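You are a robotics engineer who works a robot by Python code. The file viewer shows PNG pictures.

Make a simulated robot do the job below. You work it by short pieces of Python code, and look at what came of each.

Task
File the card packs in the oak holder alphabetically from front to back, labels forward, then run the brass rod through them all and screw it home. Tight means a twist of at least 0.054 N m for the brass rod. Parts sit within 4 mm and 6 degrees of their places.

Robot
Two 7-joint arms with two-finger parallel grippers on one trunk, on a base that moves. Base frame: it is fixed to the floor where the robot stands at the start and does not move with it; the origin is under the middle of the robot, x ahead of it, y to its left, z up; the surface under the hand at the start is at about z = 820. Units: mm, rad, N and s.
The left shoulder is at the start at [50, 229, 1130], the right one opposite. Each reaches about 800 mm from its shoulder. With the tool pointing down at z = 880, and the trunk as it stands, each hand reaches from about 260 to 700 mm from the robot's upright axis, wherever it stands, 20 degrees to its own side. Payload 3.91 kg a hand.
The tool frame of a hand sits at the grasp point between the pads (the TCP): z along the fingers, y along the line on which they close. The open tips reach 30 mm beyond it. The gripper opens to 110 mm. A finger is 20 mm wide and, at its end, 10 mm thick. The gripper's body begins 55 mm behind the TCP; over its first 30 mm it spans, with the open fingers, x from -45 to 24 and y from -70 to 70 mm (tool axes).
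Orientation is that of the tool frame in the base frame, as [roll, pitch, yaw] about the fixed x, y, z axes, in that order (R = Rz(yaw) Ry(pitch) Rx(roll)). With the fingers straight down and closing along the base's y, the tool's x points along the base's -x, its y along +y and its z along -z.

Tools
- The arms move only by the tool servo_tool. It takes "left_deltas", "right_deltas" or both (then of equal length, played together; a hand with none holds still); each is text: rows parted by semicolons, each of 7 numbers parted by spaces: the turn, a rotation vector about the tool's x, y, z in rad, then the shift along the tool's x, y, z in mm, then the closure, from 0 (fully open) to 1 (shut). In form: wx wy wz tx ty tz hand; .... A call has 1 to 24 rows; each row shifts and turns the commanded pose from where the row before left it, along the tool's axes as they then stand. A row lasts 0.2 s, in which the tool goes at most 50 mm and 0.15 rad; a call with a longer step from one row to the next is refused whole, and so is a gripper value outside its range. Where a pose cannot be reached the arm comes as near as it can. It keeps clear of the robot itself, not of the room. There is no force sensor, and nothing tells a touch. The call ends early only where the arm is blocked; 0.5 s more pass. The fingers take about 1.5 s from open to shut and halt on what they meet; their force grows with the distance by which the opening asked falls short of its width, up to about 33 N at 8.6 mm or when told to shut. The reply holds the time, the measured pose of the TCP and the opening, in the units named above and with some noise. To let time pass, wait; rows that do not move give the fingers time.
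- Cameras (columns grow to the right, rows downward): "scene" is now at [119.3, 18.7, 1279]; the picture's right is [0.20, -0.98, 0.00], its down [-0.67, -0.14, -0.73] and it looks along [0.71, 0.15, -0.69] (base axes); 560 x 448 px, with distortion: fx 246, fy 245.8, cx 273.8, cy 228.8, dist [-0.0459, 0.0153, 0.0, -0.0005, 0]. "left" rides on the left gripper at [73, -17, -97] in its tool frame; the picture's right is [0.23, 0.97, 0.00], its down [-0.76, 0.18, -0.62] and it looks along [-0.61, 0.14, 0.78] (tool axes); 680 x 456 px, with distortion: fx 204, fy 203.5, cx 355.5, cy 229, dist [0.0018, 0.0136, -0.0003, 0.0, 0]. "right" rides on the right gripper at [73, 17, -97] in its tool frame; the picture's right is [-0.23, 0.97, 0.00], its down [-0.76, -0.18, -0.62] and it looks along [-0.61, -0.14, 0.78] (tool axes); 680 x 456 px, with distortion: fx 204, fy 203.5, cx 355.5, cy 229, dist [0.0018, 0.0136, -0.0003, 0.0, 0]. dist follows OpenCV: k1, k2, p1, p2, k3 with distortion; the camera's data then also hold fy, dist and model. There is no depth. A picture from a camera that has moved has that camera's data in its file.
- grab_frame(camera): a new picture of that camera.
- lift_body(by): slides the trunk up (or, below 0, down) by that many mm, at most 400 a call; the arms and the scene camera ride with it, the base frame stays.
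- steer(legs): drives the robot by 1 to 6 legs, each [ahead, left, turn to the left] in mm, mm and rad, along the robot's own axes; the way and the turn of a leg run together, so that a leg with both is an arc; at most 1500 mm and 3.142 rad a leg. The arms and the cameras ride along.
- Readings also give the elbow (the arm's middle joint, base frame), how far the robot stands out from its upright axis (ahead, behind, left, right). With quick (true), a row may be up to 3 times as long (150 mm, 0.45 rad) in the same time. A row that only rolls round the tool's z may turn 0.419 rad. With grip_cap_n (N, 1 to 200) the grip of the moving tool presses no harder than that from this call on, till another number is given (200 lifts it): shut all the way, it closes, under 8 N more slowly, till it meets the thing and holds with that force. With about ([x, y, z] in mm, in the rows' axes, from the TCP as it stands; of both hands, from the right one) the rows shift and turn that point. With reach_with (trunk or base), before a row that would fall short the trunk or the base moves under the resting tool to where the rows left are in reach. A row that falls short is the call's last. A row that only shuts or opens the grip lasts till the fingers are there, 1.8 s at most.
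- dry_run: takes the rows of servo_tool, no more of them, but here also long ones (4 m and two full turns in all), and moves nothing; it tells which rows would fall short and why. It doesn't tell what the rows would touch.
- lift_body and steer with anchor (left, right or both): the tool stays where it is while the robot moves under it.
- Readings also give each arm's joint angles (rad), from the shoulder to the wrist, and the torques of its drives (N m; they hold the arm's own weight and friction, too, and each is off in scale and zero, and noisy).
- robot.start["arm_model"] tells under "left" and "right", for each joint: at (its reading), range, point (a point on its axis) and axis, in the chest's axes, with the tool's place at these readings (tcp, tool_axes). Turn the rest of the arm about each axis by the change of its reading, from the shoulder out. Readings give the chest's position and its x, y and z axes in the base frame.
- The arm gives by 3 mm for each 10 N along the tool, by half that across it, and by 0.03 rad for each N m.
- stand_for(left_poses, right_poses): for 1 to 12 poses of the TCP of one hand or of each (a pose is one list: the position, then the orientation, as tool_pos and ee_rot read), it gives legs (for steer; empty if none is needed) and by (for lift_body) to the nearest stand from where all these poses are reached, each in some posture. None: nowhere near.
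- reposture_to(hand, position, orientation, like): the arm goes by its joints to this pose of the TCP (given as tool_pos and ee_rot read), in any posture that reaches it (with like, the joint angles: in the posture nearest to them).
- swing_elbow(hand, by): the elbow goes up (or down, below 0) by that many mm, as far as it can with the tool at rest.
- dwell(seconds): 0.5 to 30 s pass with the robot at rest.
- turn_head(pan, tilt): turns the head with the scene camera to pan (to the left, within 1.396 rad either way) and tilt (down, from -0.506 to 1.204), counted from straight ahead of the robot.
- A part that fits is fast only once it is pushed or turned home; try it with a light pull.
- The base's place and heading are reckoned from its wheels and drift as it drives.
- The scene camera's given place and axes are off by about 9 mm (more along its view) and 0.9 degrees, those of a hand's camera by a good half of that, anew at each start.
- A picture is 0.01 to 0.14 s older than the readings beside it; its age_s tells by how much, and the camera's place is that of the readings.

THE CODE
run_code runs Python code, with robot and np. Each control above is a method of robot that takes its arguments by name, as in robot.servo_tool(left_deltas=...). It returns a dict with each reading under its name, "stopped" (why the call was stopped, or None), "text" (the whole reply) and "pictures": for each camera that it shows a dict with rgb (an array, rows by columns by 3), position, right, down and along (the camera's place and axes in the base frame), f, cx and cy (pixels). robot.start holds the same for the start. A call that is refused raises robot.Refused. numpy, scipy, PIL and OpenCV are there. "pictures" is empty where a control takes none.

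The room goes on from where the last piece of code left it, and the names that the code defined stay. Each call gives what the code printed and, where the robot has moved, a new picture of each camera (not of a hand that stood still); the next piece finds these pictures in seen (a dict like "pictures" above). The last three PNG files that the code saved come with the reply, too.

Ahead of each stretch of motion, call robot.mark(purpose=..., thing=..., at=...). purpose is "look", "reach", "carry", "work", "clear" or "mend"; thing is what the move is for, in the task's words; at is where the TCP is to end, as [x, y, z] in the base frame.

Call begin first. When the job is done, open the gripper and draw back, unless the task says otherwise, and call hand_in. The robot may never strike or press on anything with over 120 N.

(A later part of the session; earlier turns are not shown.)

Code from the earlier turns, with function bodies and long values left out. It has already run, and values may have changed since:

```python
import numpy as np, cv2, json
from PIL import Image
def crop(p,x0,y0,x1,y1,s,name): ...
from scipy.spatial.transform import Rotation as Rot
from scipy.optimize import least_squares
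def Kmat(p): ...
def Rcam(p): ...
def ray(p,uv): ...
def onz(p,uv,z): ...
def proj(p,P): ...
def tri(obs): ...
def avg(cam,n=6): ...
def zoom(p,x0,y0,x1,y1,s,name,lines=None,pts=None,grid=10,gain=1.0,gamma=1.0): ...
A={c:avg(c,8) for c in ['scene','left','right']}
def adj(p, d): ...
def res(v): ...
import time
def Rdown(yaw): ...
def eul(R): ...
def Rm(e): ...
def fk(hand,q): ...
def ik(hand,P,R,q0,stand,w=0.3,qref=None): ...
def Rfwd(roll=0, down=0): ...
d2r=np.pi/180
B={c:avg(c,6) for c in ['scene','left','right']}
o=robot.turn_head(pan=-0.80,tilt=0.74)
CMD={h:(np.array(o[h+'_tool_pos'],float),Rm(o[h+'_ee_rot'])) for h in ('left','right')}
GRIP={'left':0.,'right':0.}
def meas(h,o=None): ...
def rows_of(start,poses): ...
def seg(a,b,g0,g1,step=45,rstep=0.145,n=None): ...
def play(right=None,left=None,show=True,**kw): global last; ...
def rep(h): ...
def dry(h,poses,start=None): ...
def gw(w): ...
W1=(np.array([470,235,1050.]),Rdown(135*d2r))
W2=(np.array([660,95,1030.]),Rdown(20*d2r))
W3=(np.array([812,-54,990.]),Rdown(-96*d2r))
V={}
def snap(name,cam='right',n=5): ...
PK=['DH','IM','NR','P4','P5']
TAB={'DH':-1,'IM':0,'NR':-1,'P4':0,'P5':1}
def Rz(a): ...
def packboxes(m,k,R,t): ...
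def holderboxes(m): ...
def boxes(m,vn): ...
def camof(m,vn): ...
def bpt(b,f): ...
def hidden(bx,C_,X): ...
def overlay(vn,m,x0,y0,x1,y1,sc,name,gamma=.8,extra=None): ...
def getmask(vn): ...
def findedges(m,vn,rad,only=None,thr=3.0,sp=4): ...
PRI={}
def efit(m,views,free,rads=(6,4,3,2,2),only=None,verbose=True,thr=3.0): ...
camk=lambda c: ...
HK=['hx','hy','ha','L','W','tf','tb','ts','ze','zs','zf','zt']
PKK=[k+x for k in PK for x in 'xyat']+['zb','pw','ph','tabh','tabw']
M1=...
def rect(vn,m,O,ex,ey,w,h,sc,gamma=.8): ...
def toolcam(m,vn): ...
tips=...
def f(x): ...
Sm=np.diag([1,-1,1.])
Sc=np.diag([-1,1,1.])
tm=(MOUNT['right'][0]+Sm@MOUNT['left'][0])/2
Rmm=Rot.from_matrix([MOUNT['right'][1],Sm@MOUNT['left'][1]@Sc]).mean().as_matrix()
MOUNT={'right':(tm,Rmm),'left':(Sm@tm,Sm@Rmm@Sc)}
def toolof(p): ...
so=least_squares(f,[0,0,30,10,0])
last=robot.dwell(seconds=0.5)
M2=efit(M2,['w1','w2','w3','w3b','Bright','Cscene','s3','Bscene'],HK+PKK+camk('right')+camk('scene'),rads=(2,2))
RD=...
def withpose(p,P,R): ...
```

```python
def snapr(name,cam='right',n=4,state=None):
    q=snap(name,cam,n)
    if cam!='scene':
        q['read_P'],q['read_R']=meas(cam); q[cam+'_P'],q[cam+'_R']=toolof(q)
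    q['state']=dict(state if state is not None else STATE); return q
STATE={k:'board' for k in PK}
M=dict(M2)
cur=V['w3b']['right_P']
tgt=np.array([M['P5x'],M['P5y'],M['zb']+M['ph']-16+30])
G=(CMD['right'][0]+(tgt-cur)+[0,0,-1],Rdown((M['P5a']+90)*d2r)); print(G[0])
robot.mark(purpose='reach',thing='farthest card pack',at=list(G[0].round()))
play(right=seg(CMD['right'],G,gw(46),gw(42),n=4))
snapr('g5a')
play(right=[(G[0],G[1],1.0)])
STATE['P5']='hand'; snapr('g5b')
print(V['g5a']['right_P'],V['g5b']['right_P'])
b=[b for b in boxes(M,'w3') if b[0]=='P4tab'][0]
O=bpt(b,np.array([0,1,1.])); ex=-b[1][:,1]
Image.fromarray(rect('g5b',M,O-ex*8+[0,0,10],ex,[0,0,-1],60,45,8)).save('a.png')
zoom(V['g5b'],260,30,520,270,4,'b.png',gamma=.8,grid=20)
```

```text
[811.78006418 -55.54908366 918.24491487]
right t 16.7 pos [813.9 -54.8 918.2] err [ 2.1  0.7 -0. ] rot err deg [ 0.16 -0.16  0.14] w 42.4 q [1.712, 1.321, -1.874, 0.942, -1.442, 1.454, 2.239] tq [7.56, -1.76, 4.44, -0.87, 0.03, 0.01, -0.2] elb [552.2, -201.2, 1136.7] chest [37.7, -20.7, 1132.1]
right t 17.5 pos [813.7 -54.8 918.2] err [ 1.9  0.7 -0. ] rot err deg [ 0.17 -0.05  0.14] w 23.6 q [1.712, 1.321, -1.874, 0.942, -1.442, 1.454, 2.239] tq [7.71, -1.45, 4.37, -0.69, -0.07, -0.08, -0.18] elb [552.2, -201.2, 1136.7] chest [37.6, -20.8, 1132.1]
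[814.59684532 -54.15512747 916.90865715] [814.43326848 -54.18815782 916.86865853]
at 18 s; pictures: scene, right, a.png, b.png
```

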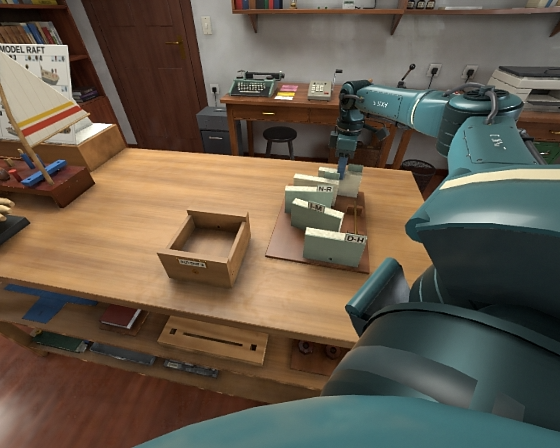

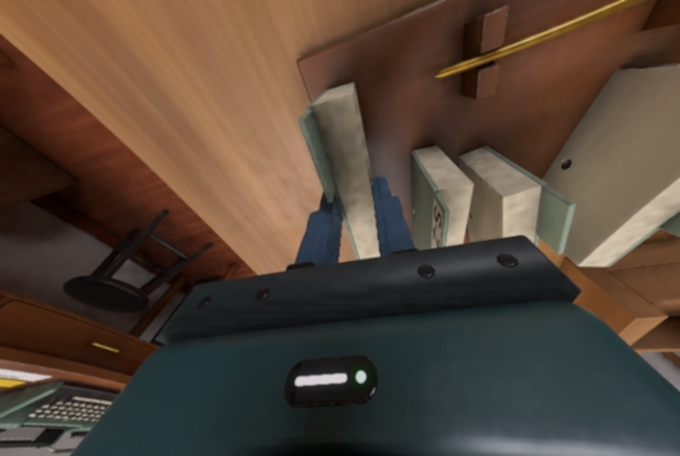

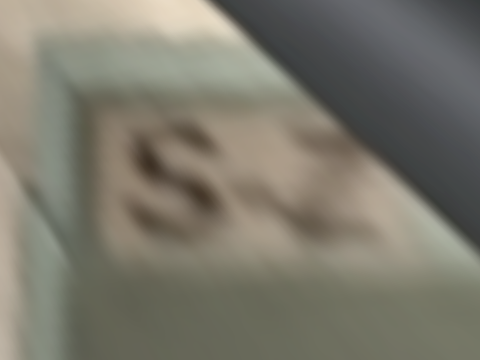

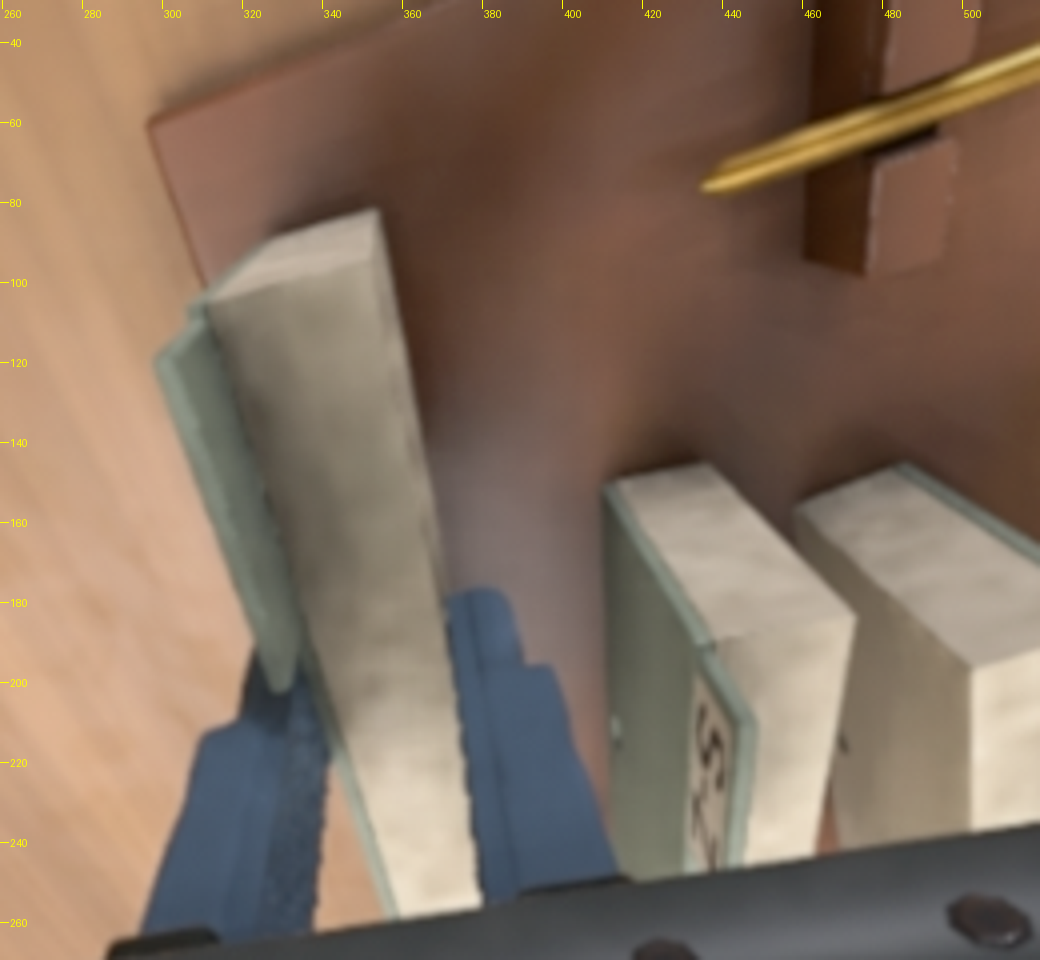

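```python
from scipy.interpolate import PchipInterpolator
def path(h,wps,step=42,rstep=0.143,start=None):
    # wps: list of (P,R,g); smooth curve through them from the commanded pose
    P0,R0=start or CMD[h]; W=[(np.array(P0,float),R0,GRIP[h])]+[(np.array(a,float),b,c) for a,b,c in wps]
    rv=[Rot.from_matrix(W[i][1].T@W[i+1][1]).as_rotvec() for i in range(len(W)-1)]
    ds=[max(np.linalg.norm(W[i+1][0]-W[i][0])/step,np.linalg.norm(rv[i])/rstep,0.5) for i in range(len(W)-1)]
    s_=np.r_[0,np.cumsum(ds)]; fP=PchipInterpolator(s_,np.array([w[0] for w in W]))
    n=int(np.ceil(s_[-1]))
    while True:
        out=[]
        for u in np.linspace(0,s_[-1],n+1)[1:]:
            i=min(np.searchsorted(s_,u,side='left')-1,len(ds)-1); f_=(u-s_[i])/ds[i]
            out.append((fP(u),W[i][1]@Rot.from_rotvec(rv[i]*f_).as_matrix(),W[i][2]+(W[i+1][2]-W[i][2])*f_))
        st=np.linalg.norm(np.diff([W[0][0]]+[x[0] for x in out],axis=0),axis=1).max()
        if st<49.5: return out
        n+=1
R0H=np.array([[0,1,0],[1,0,0],[0,0,-1.]])
def inhand(m,k):
    dR=Rot.from_rotvec(np.radians([m.get(k+'hr%d'%i,0) for i in range(3)])).as_matrix()
    top=np.array([m.get(k+'hx',0),m.get(k+'hy',0),m.get(k+'hz',14)])
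    return dR@R0H, top+dR@np.array([0,0,m['ph']])
def toolpose(m,vn):
    p=V[vn];h=p['cam'] if p['cam']!='scene' else 'right'
    d=np.array([m.get(vn+'_%d'%i,0.) for i in range(6)])
    return p[h+'_P']+d[3:],Rot.from_rotvec(np.radians(d[:3])).as_matrix()@p[h+'_R']
def camof(m,vn):
    p=V[vn]; q=adj(p,[m[p['cam']+str(i)] for i in range(6)])
    if vn+'_0' in m:
        d=np.array([m[vn+'_%d'%i] for i in range(6)]); Q=Rot.from_rotvec(np.radians(d[:3])).as_matrix()
        c0=p[p['cam']+'_P'] if p['cam']!='scene' else p['position']
        q['position']=c0+Q@(q['position']-c0)+d[3:]
        for k in ('right','down','along'): q[k]=Q@q[k]
    if vn[0]=='A':
        Q=Rz(m['oa']*d2r); q['position']=Q@q['position']+[m['ox'],m['oy'],0]
        for k in ('right','down','along'): q[k]=Q@q[k]
    return q
def boxes(m,vn):
    bx=holderboxes(m); st=V[vn].get('state',{})
    for k in PK:
        s_=st.get(k,'board')
        if s_=='board': R=Rz(m[k+'a']*d2r);t=np.array([m[k+'x'],m[k+'y'],m['zb']])
        elif s_=='in':
            Rh=Rz(m['ha']*d2r); R=Rh@Rz(m[k+'ia']*d2r)@Rot.from_euler('y',m.get(k+'ip',0)*d2r).as_matrix();t=np.array([m['hx'],m['hy'],0])+Rh@np.array([-m['L']/2+m['tf']+m[k+'ix'],m[k+'iy'],m['zf']+m.get(k+'iz',0)])
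        elif s_=='hand':
            R0,t0=inhand(m,k); P,Rt=toolpose(m,vn) if V[vn]['cam']=='right' else (V[vn]['right_P'],V[vn]['right_R']); R=Rt@R0; t=P+Rt@t0
        else: continue
        bx+=packboxes(m,k,R,t)
    return bx
def vk(m,vn,sr=0.15,sp=1.0):
    ks=[vn+'_%d'%i for i in range(6)]
    for i,k in enumerate(ks): m.setdefault(k,0.); PRI[k]=(0,sr if i<3 else sp)
    return ks
def hk(m,k,z=14):
    for a,v,sd in (('hx',0,3),('hy',0,.5),('hz',z,2),('hr0',0,.3),('hr1',0,1),('hr2',0,.3)): m.setdefault(k+a,v); PRI[k+a]=(v,sd)
    return [k+a for a in ('hx','hy','hz','hr0','hr1','hr2')]
P,R=CMD['right']
hov=np.array([456.,237,1002]); Rh=Rdown((90+M['ha'])*d2r)
p=path('right',[(P+[0,0,60],R,1),(P+[-12,8,108],R,1),((650,105,1035),Rdown(-2*d2r),1),((475,222,1018),Rdown(82*d2r),1),(hov,Rh,1)])
print(len(p)); dry('right',p[::2]+[p[-1]])
robot.mark(purpose='carry',thing='card pack A-C',at=[453,237,939])
play(right=p)
snapr('h5'); snapr('h5s','scene')
print(V['h5']['right_P'])
zoom(V['h5s'],130,120,270,300,6,'a.png')
hk(M,'P5'); overlay('h5',M,250,20,470,260,4.5,'b.png')
```

```text
26
every row is in reach
right t 23.7 pos [456.8 239.2 999.9] err [ 0.8  2.2 -2.1] rot err deg [ 0.11 -0.03 -0.14] w 23.6 q [1.855, 0.796, -1.754, 1.812, -1.375, 1.545, 0.396] tq [11.84, 0.23, 6.32, -0.84, -0.09, -0.14, -0.17] elb [553.1, -46.9, 1194.2] chest [38.1, -21.3, 1132.1]
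[457.18287301 239.95322018 999.877241  ]
at 24 s; pictures: scene, right, a.png, b.png
```

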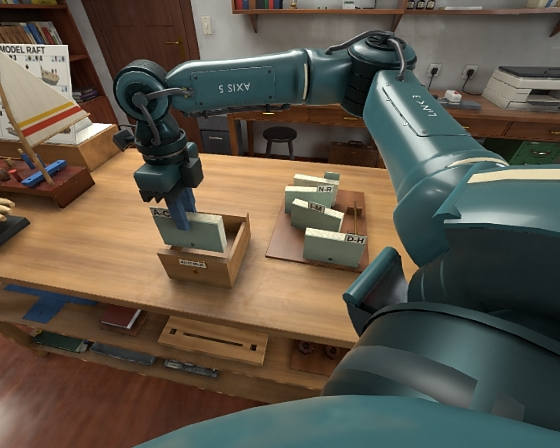

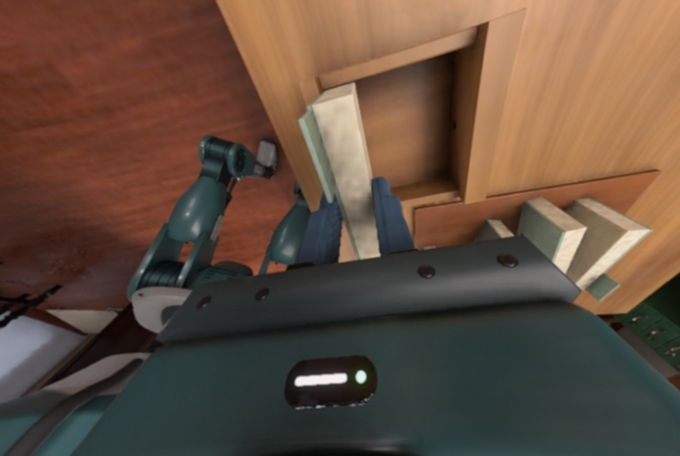

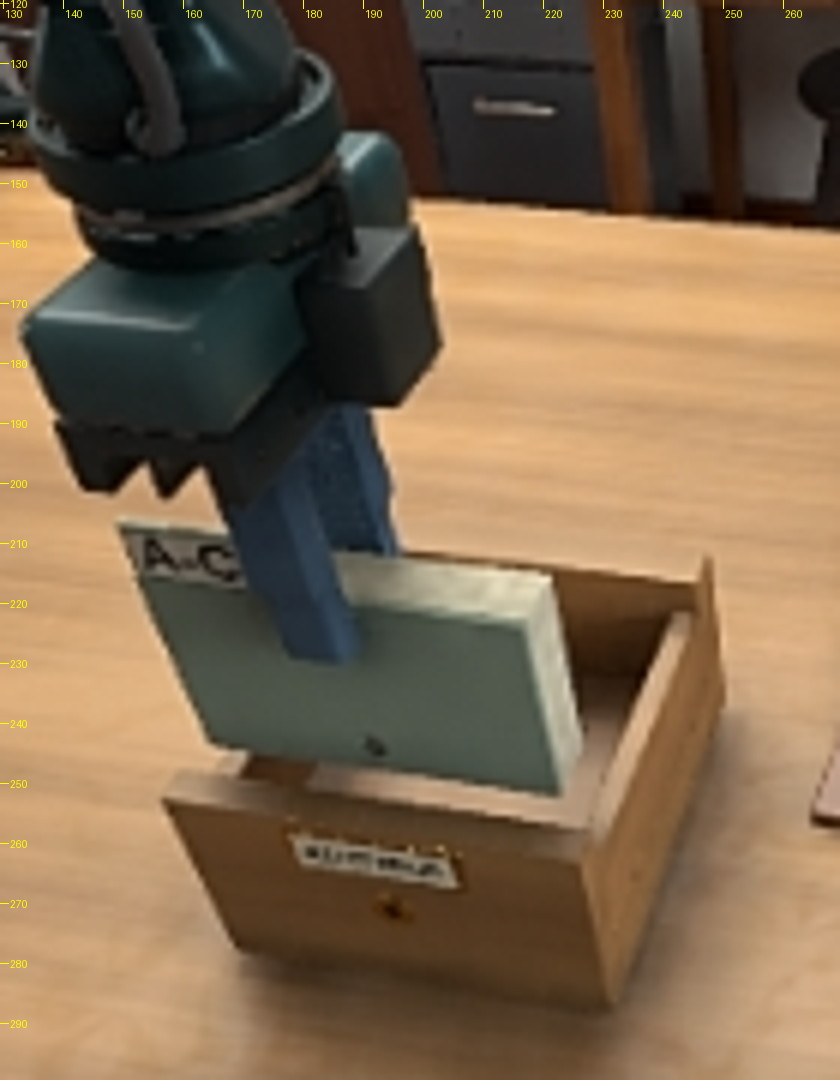

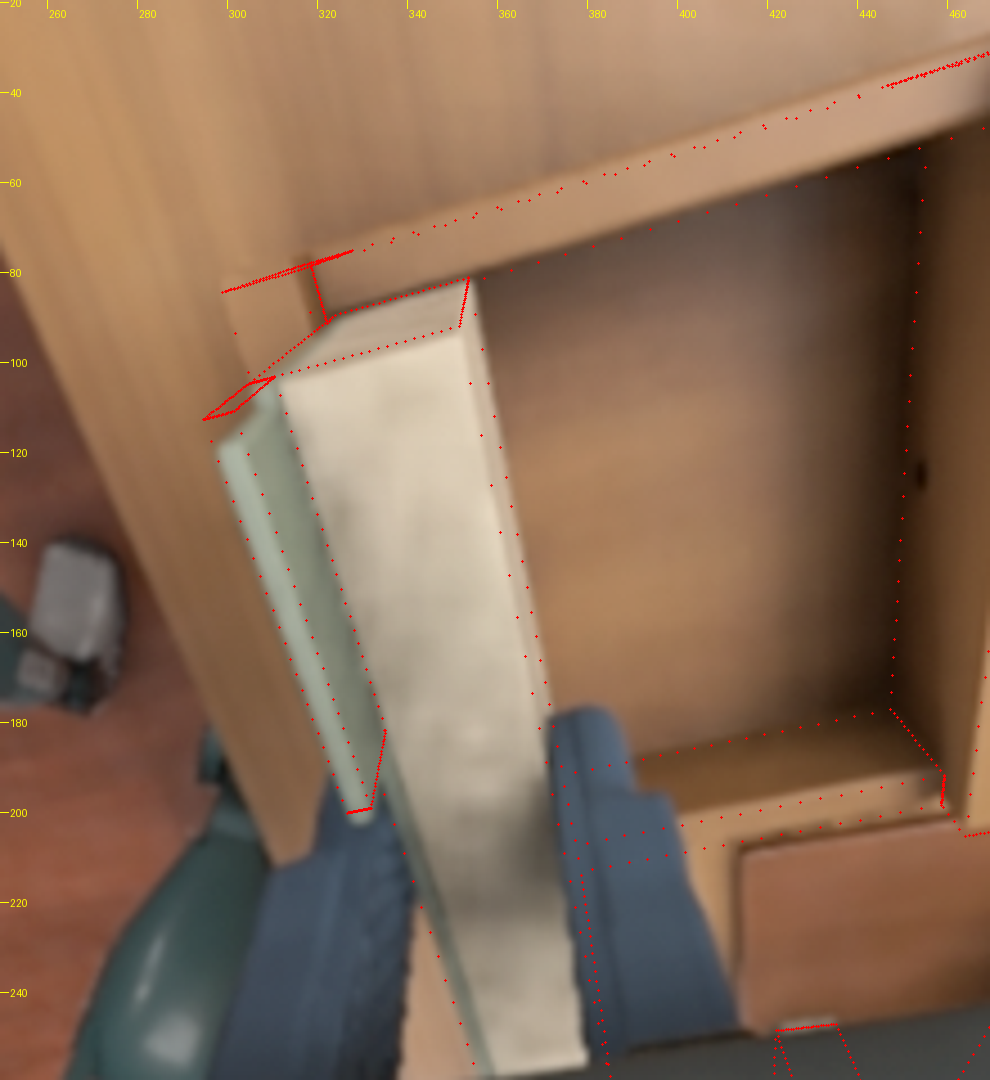

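```python
def packboxes(m,k,R,t):
    th=m['pt'];w=m['pw'];h=m['ph'];yc=TAB[k]*((w-m['tabw'])/2-m['tabi'])
    return [(k,R,t,np.array([-th/2,-w/2,0]),np.array([th/2,w/2,h])),(k+'tab',R,t,np.array([-th/2,yc-m['tabw']/2,h]),np.array([-th/2+m['tabt'],yc+m['tabw']/2,h+m['tabh']]))]
M.update(pt=24,tabi=1.5,tabw=41,tabt=2.5)
V['g5a']['state']={}
PKK=[k+x for k in PK for x in 'xya']+['zb','pw','ph','pt','tabh','tabw','tabi','tabt']
vs=['w1','w2','w3b','Bright','g5a','h5']
free=HK+PKK+camk('right')+camk('scene')+hk(M,'P5')
for v in vs: free+=vk(M,v)
PRI['pw']=(125,.2);PRI['ph']=(75,.3)
t0=time.time()
M=efit(M,vs+['Cscene','s3'],free,rads=(4,3,2))
print(time.time()-t0)
def relpack(m,vn,k):
    b=[b for b in boxes(m,vn) if b[0]==k][0]; Rh=Rz(m['ha']*d2r); c=np.array([m['hx'],m['hy'],0])
    t=Rh.T@(b[2]-c)+[m['L']/2-m['tf'],0,-m['zf']]
    return t,np.degrees(Rot.from_matrix(Rh.T@b[1]).as_rotvec())
print('inner L,W',M['L']-M['tf']-M['tb'],M['W']-2*M['ts'],relpack(M,'h5','P5'))
overlay('h5',M,280,0,540,260,4.5,'b.png')
```

```text
{'w1': (335, 0.14), 'w2': (532, 0.13), 'w3b': (622, 0.17), 'Bright': (624, 0.17), 'g5a': (497, 0.21), 'h5': (573, 0.18), 'Cscene': (324, 0.18), 's3': (345, 0.17)}
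hx 506.54(0.58), hy 236.83(0.72), ha -0.42(0.14), L 160.33(0.31), W 145.65(0.27), tf 13.98(0.10), tb 22.10(0.10), ts 9.01(0.06), ze 905.54(0.26), zs 890.05(0.25), zf 850.48(0.29), zt 821.00(0.05), DHx 539.37(0.67), DHy -38.11(0.68), DHa -3.84(0.17), IMx 628.20(0.60), IMy 3.50(0.60), IMa -18.17(0.15), NRx 704.61(0.59), NRy 29.28(0.60), NRa 5.92(0.14), P4x 760.16(0.63), P4y 12.68(0.64), P4a 172.89(0.14), P5x 812.67(0.74), P5y -53.81(0.74), P5a 174.44(0.15), zb 829.06(0.25), pw 124.91(0.20), ph 74.98(0.14), pt 24.02(0.05), tabh 20.89(0.07), tabw 41.54(0.20), tabi 1.94(0.10), tabt 2.91(0.04), right0 -0.44(0.09), right1 -0.14(0.12), right2 -0.27(0.13), right3 0.01(0.50), right4 3.86(0.61), right5 -4.36(0.86), scene0 -0.45(0.06), scene1 -0.72(0.13), scene2 -0.30(0.10), scene3 -2.73(1.58), scene4 6.85(0.75), scene5 13.97(1.15), P5hx -0.41(0.60), P5hy -0.12(0.40), P5hz 15.82(0.81), P5hr0 -0.38(0.13), P5hr1 0.15(0.13), P5hr2 0.08(0.16), w1_0 -0.29(0.13), w1_1 -0.09(0.18), w1_2 0.02(0.09), w1_3 -0.31(0.78), w1_4 0.39(0.90), w1_5 -0.06(0.60), w2_0 -0.04(0.10), w2_1 0.03(0.09), w2_2 -0.13(0.08), w2_3 0.21(0.81), w2_4 -0.24(0.77), w2_5 -0.60(0.60), w3b_0 -0.16(0.09), w3b_1 0.05(0.10), w3b_2 0.20(0.08), w3b_3 0.74(0.74), w3b_4 0.01(0.69), w3b_5 -0.75(0.64), Bright_0 -0.01(0.09), Bright_1 -0.08(0.11), Bright_2 0.01(0.08), Bright_3 0.08(0.78), Bright_4 0.63(1.14), Bright_5 0.13(0.64), g5a_0 -0.06(0.09), g5a_1 -0.13(0.11), g5a_2 -0.04(0.08), g5a_3 0.01(0.74), g5a_4 -0.27(0.69), g5a_5 0.81(0.65), h5_0 0.02(0.09), h5_1 -0.27(0.13), h5_2 0.00(0.08), h5_3 -0.67(0.75), h5_4 -2.10(1.01), h5_5 0.35(0.62)
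42.77578806877136
inner L,W 124.24203754129928 127.63285811981942 (array([17.01241002,  0.83650069, 58.95880865]), array([ 0.39811931, -0.68282961, -0.09457733]))
at 24 s; pictures: b.png
```

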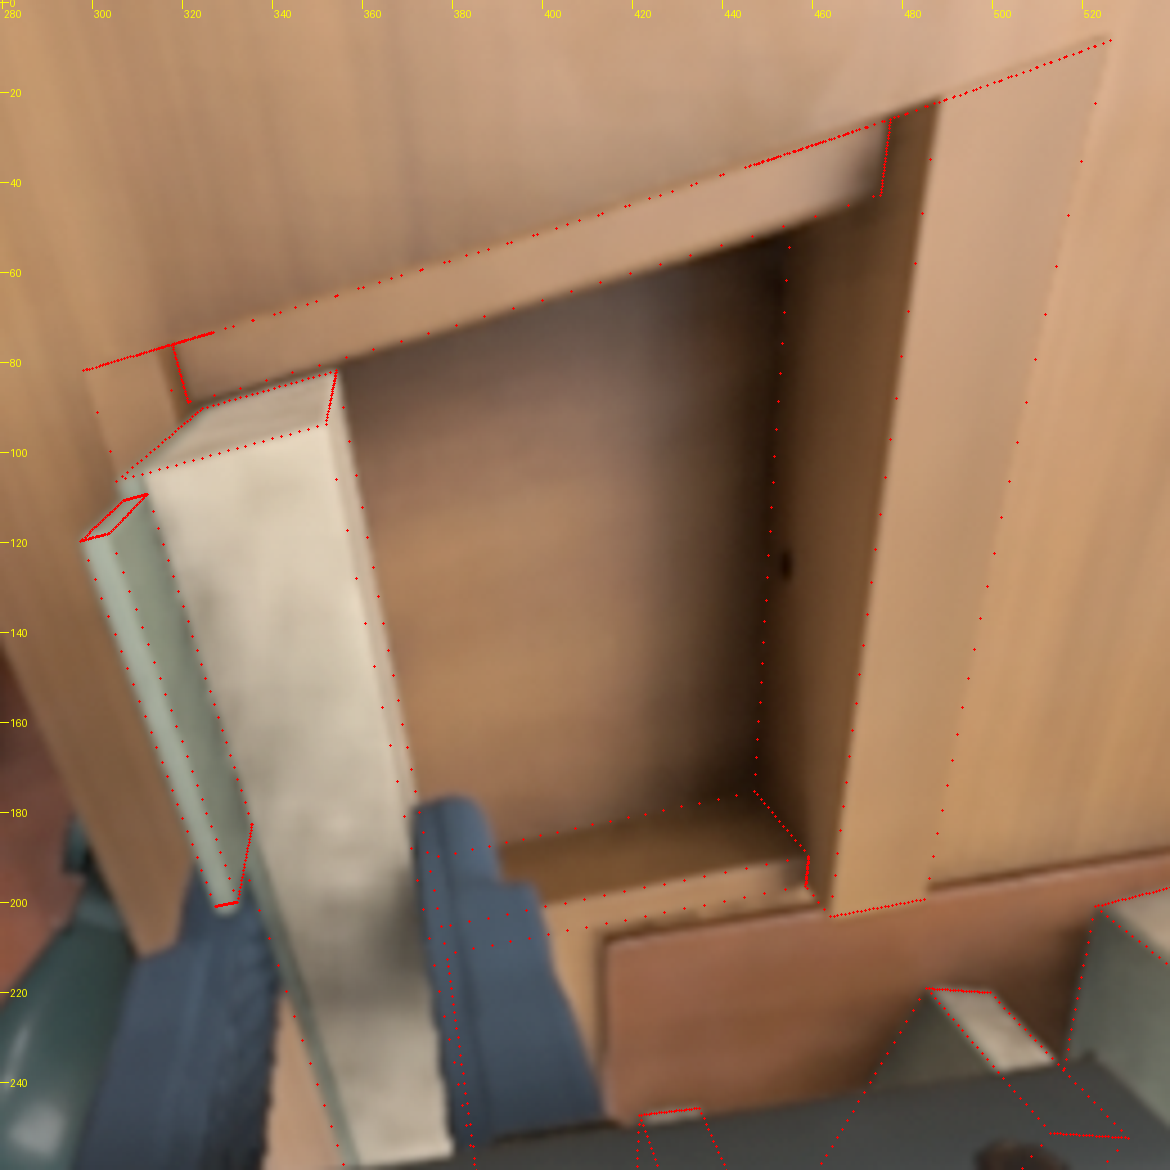

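```python
def look(name,k,extra=(),show=(280,0,540,260,4.5),rads=(4,3,2)):
    global M
    snapr(name)
    # start from the last view's offset
    fr=vk(M,name,0.2,1.5)+list(extra)
    M=efit(M,[name],fr,rads=rads,only=['H']+[x for x in PK if STATE[x] in('hand','in')])
    if show: overlay(name,M,*show,'b.png')
    if k:
        t,r_=relpack(M,name,k); print('REL',t.round(2),r_.round(2)); return t,r_
def nudge(d,g=1,n=None,yaw=0,h='right',step=20,**kw):
    P,R=CMD[h]; return play(**{h:seg((P,R),(P+np.array(d,float),Rz(yaw*d2r)@R),GRIP[h],g,n=n,step=step)},**kw)
nudge([-1.5,-0.8,-15],n=2)
look('i5a','P5')
```

```text
right t 24.4 pos [456.5 237.9 986. ] err [ 2.   1.7 -1. ] rot err deg [ 0.29  0.03 -0.25] w 23.6 q [1.831, 0.806, -1.763, 1.833, -1.4, 1.517, 0.405] tq [12.35, -0.08, 6.29, -0.76, -0.06, -0.14, -0.17] elb [553.2, -47.2, 1186.9] chest [38.2, -21.0, 1131.8]
{'i5a': (416, 0.17)}
i5a_0 0.16(0.10), i5a_1 -0.05(0.16), i5a_2 0.06(0.04), i5a_3 0.75(0.31), i5a_4 -0.92(0.20), i5a_5 2.22(0.29)
REL [16.37 -0.07 46.74] [ 0.65 -0.23 -0.1 ]
at 24 s; pictures: scene, right, b.png
```

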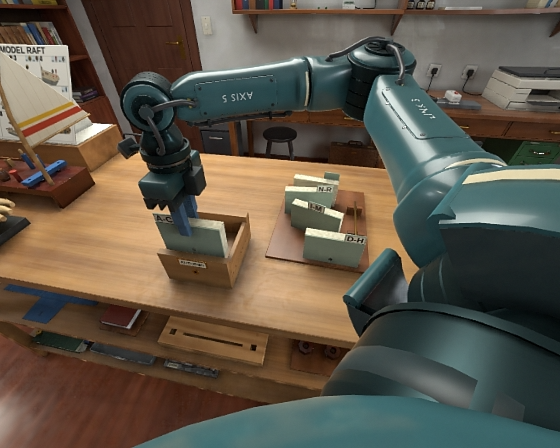

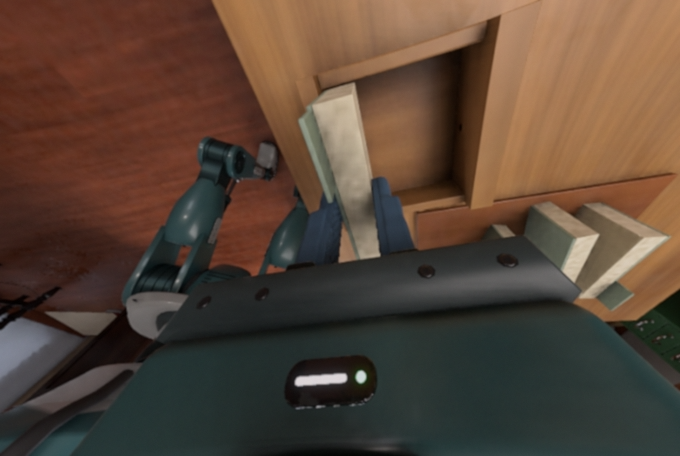

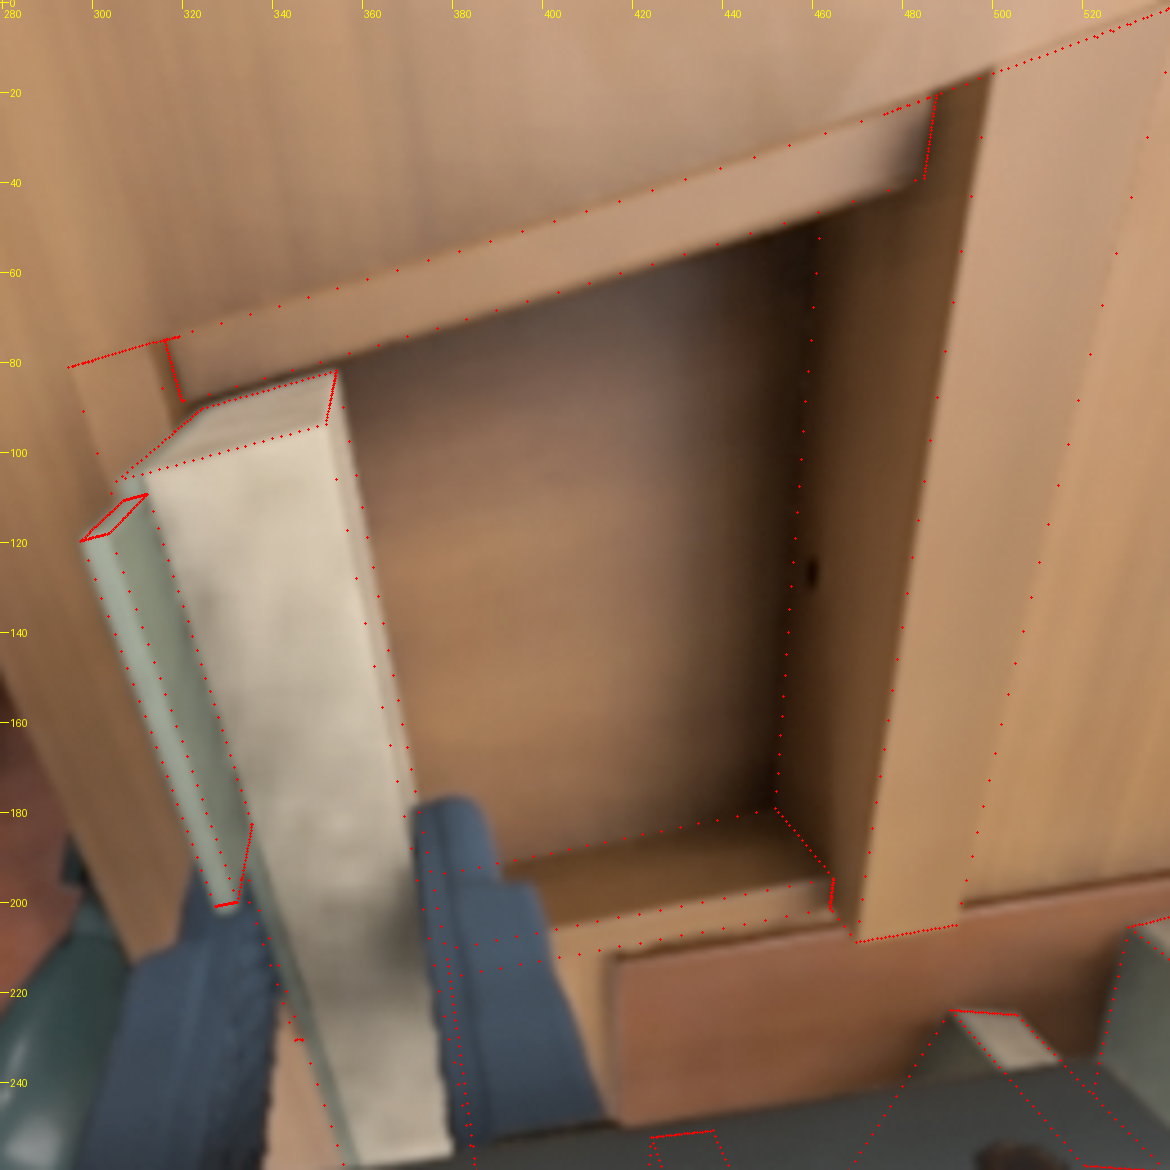

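```python
P,R=CMD['right']; R2=Rot.from_euler('x',-0.35*d2r).as_matrix()@R
p=seg((P,R),(P+[-2.0,0.5,-38],R2),1,1,n=4)+seg((P+[-2.0,0.5,-38],R2),(P+[-4.6,0.5,-44],R2),1,1,n=2)
play(right=p)
look('i5b','P5',extra=hk(M,'P5',15.8))
```

```text
right t 25.9 pos [450.9 237.8 942.9] err [ 1.   1.1 -0.1] rot err deg [ 0.18 -0.09 -0.14] w 23.6 q [1.749, 0.794, -1.799, 1.845, -1.478, 1.443, 0.431] tq [12.27, -0.41, 6.32, -0.54, -0.04, -0.1, -0.11] elb [556.5, -42.7, 1169.1] chest [38.2, -21.0, 1131.8]
{'i5b': (517, 0.18)}
i5b_0 -0.02(0.03), i5b_1 -0.04(0.14), i5b_2 -0.09(0.02), i5b_3 0.45(0.18), i5b_4 -1.62(0.05), i5b_5 0.68(0.21), P5hx -0.38(0.07), P5hy -0.06(0.10), P5hz 15.54(0.43), P5hr0 -0.35(0.08), P5hr1 0.17(0.10), P5hr2 0.01(0.09)
REL [12.21 -0.68  2.01] [ 0.04 -0.35 -0.  ]
at 26 s; pictures: scene, right, b.png
```

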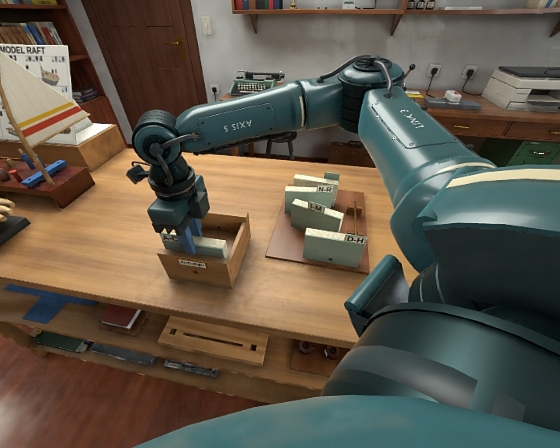

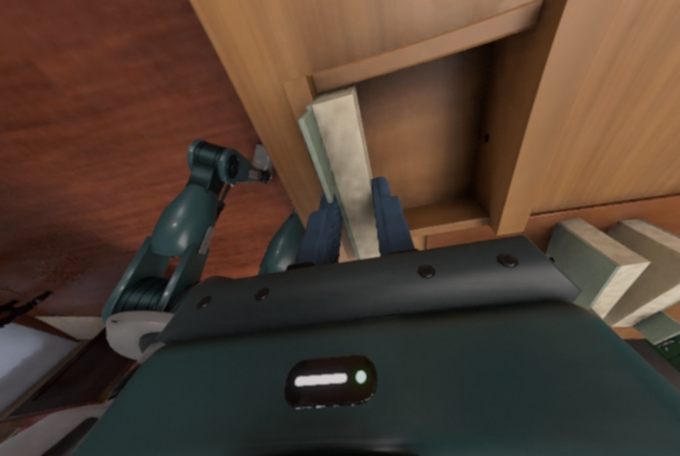

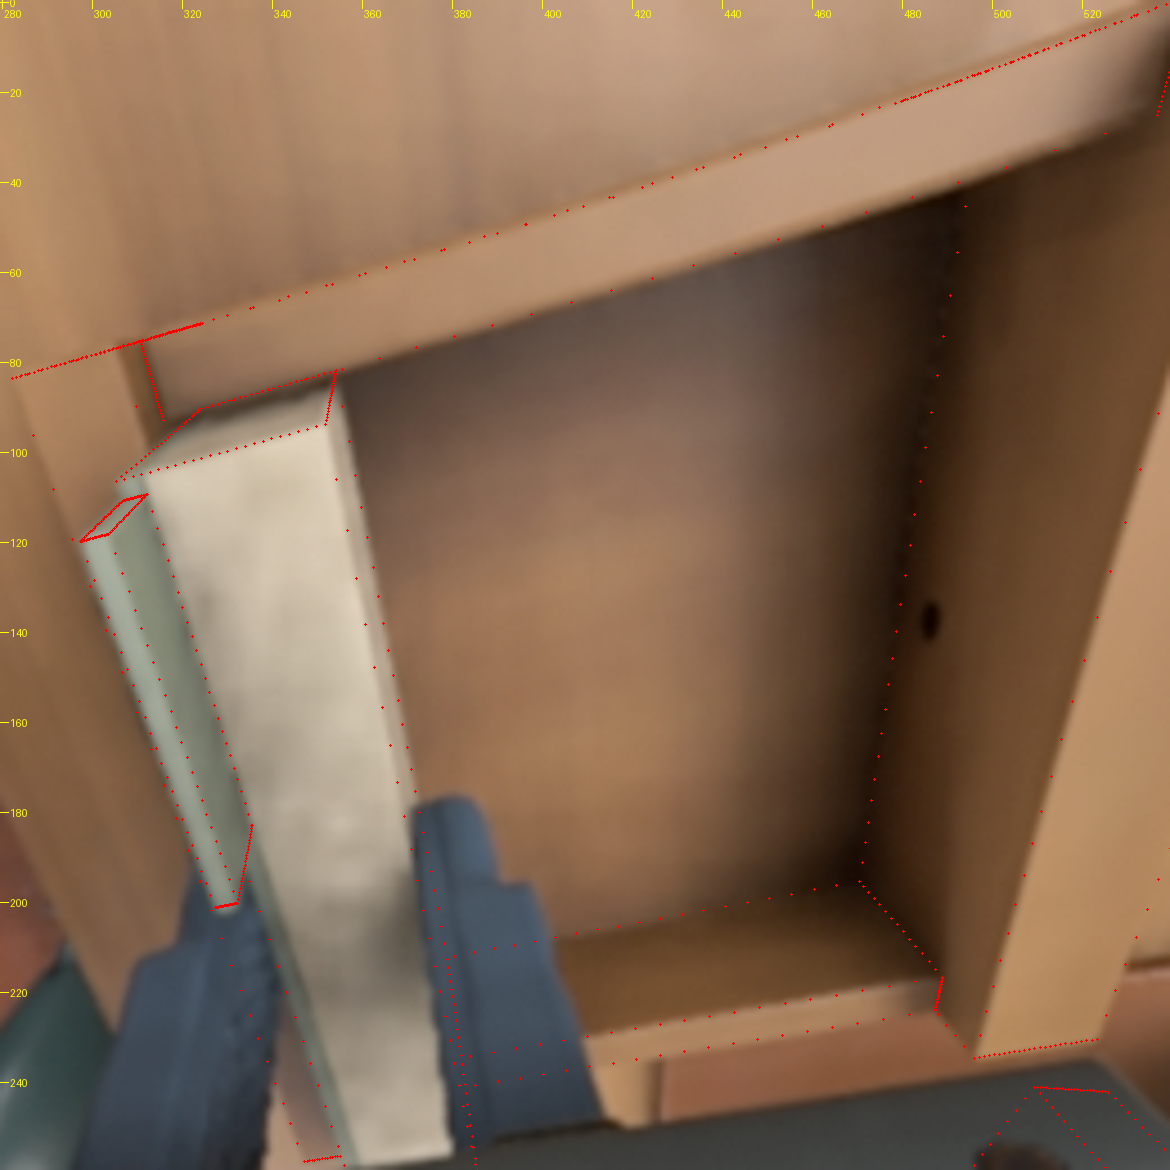

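```python
nudge([-0.3,0.6,-2.3],n=2)
snapr('i5c')
robot.mark(purpose='clear',thing='card pack A-C',at=[451,237,990])
P,R=CMD['right']
play(right=[(P,R,gw(36))],show=False)
STATE['P5']='in'; M.update(P5ix=12,P5iy=0,P5ia=0)
snapr('i5d')
def graspof(k,depth):
    return np.array([M[k+'x'],M[k+'y'],M['zb']+M['ph']-depth+30])+[-1,-0.5,0],Rdown((M[k+'a']+90)*d2r)
G=graspof('P4',16)
robot.mark(purpose='reach',thing='card pack S-Z',at=list(G[0].round()))
p=path('right',[(P+[0,0,30],R,gw(38)),(P+[8,-6,58],R,gw(40)),((620,125,1015),Rdown(-4*d2r),gw(40)),(G[0]+[-10,6,72],Rz(6*d2r)@G[1],gw(40)),(G[0]+[0,0,40],G[1],gw(40))])
p+=seg((p[-1][0],p[-1][1]),G,gw(40),gw(40),n=2)
print(len(p)); dry('right',p[::2]+[p[-1]])
play(right=p)
snapr('g4a')
for vn in ('i5d',):
    M=efit(M,[vn],vk(M,vn,.2,1.5)+['P5ix','P5iy','P5ia'],rads=(4,3,2),only=['H','P5']); overlay(vn,M,280,40,480,260,4.5,'a.png')
M=efit(M,['g4a'],vk(M,'g4a',.2,1.5),rads=(4,3,2)); overlay('g4a',M,260,40,520,260,4.5,'b.png')
print(toolpose(M,'g4a')[0],M['P4x'],M['P4y'])
```

```text
right t 26.8 pos [452.  238.4 940.6] err [ 2.4  1.1 -0.1] rot err deg [ 0.18 -0.15 -0.02] w 23.5 q [1.747, 0.791, -1.801, 1.845, -1.482, 1.442, 0.433] tq [11.38, -1.22, 6.41, -0.08, 0.39, -0.35, -0.04] elb [557.4, -40.4, 1166.8] chest [38.4, -21.1, 1131.8]
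27
every row is in reach
right t 33.6 pos [759.   12.2 918.9] err [-0.2  0.   0.9] rot err deg [-0.26 -0.23 -0.  ] w 40.4 q [1.796, 1.321, -1.941, 1.241, -1.473, 1.445, 2.564] tq [8.98, -1.6, 5.36, -0.26, -0.11, 0.01, -0.11] elb [550.8, -203.0, 1143.5] chest [37.7, -20.8, 1130.4]
{'i5d': (501, 0.17)}
i5d_0 0.17(0.03), i5d_1 -0.04(0.13), i5d_2 0.20(0.02), i5d_3 0.02(0.15), i5d_4 -2.14(0.05), i5d_5 -0.49(0.19), P5ix 12.41(0.12), P5iy -1.97(0.19), P5ia 0.06(0.08)
{'g4a': (777, 0.18)}
g4a_0 -0.19(0.02), g4a_1 -0.01(0.03), g4a_2 0.05(0.02), g4a_3 1.55(0.03), g4a_4 1.34(0.05), g4a_5 -1.10(0.06)
[761.70559431  12.484625   918.3403528 ] 760.1608159031318 12.680514110354585
at 34 s; pictures: scene, right, a.png, b.png
```

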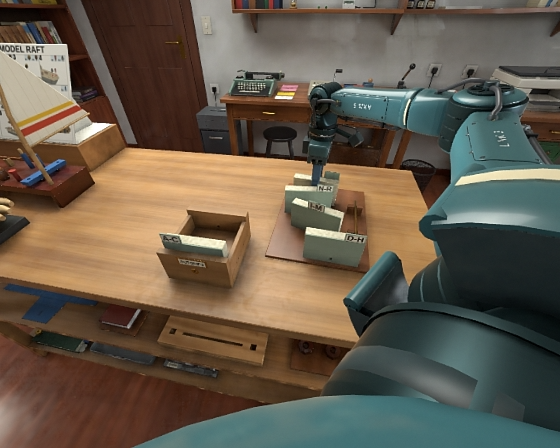

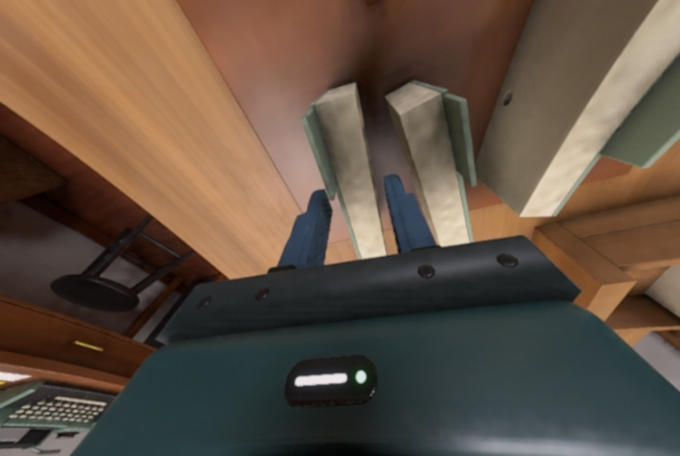

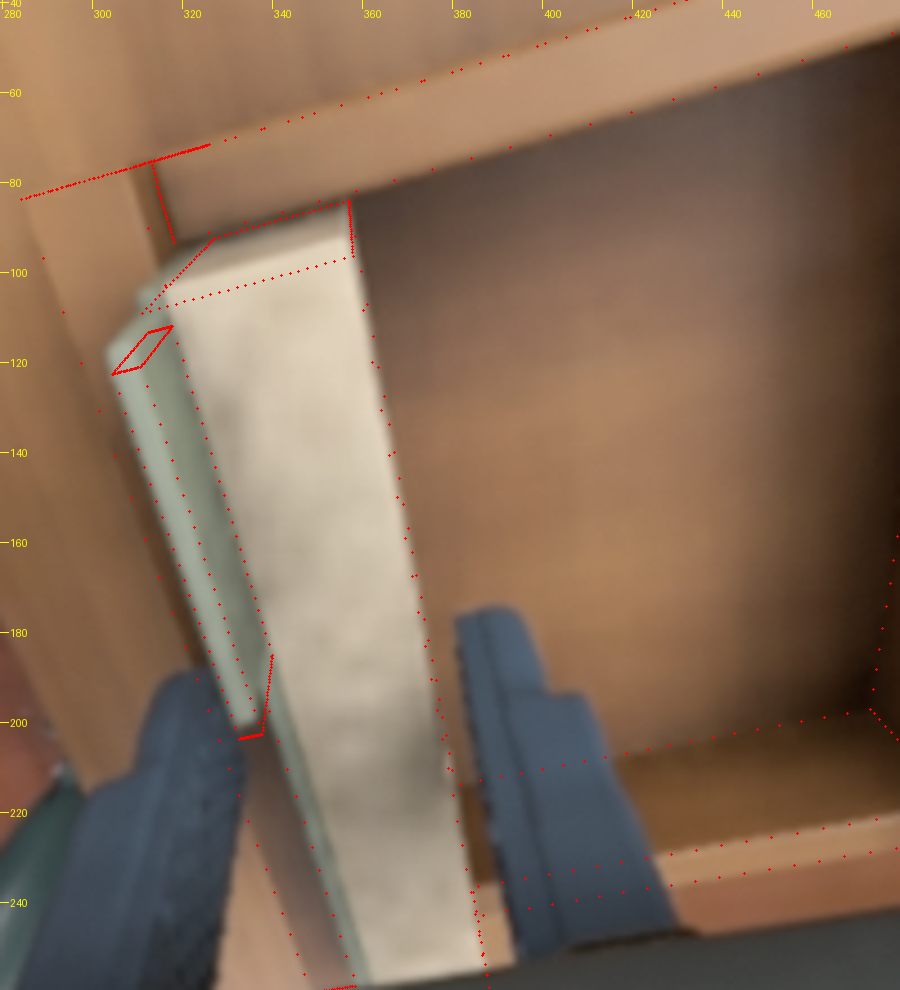

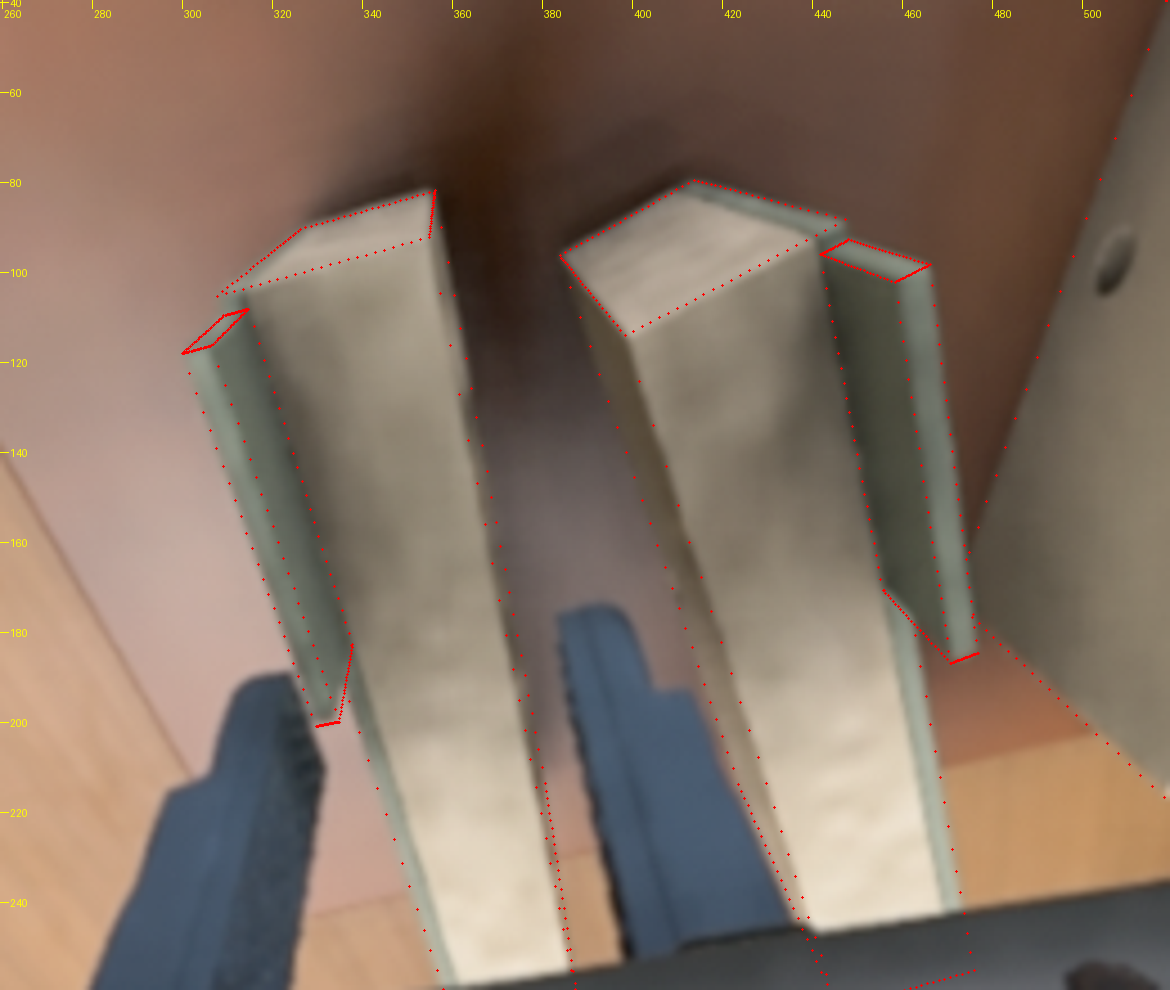

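```python
M['P5iy']=-0.2
robot.mark(purpose='carry',thing='card pack S-Z',at=[550,237,940])
P,R=CMD['right']
play(right=[(P,R,1.0)],show=False); print(last['right_width'])
STATE['P4']='hand'; snapr('g4b')
hov=np.array([543.5,235.6,987.5]); Rh=Rdown((90+M['ha'])*d2r)
p=path('right',[(P+[0,0,60],R,1),(P+[-8,6,110],R,1),((660,125,1040),Rdown(-2*d2r),1),(hov+[4,-6,40],Rdown(86*d2r),1),(hov+[0,0,18],Rh,1)])
p+=seg((p[-1][0],Rh),(hov,Rh),1,1,n=2)
print(len(p)); dry('right',p[::2]+[p[-1]])
play(right=p)
look('i4a','P4',extra=hk(M,'P4',15.5),show=(150,10,410,270,4.5))
```

```text
23.5
28
every row is in reach
right t 40.8 pos [543.8 237.7 986.5] err [ 0.3  2.1 -1. ] rot err deg [-0.06 -0.03 -0.09] w 0.0 q [1.813, 0.864, -1.763, 1.595, -1.414, 1.559, 0.117] tq [12.31, -1.04, 5.74, -0.76, 0.04, -0.04, -0.16] elb [558.7, -62.3, 1174.5] chest [39.5, -21.6, 1128.9]
{'i4a': (461, 0.2)}
i4a_0 0.49(0.09), i4a_1 0.36(0.06), i4a_2 0.06(0.04), i4a_3 1.97(0.14), i4a_4 -3.62(0.17), i4a_5 -0.11(0.10), P4hx -0.88(0.31), P4hy 0.35(0.33), P4hz 15.57(1.62), P4hr0 1.93(0.34), P4hr1 0.05(0.99), P4hr2 0.12(0.34)
REL [102.91  -2.23  44.82] [ 0.63  2.43 -0.13]
at 41 s; pictures: scene, right, b.png
```

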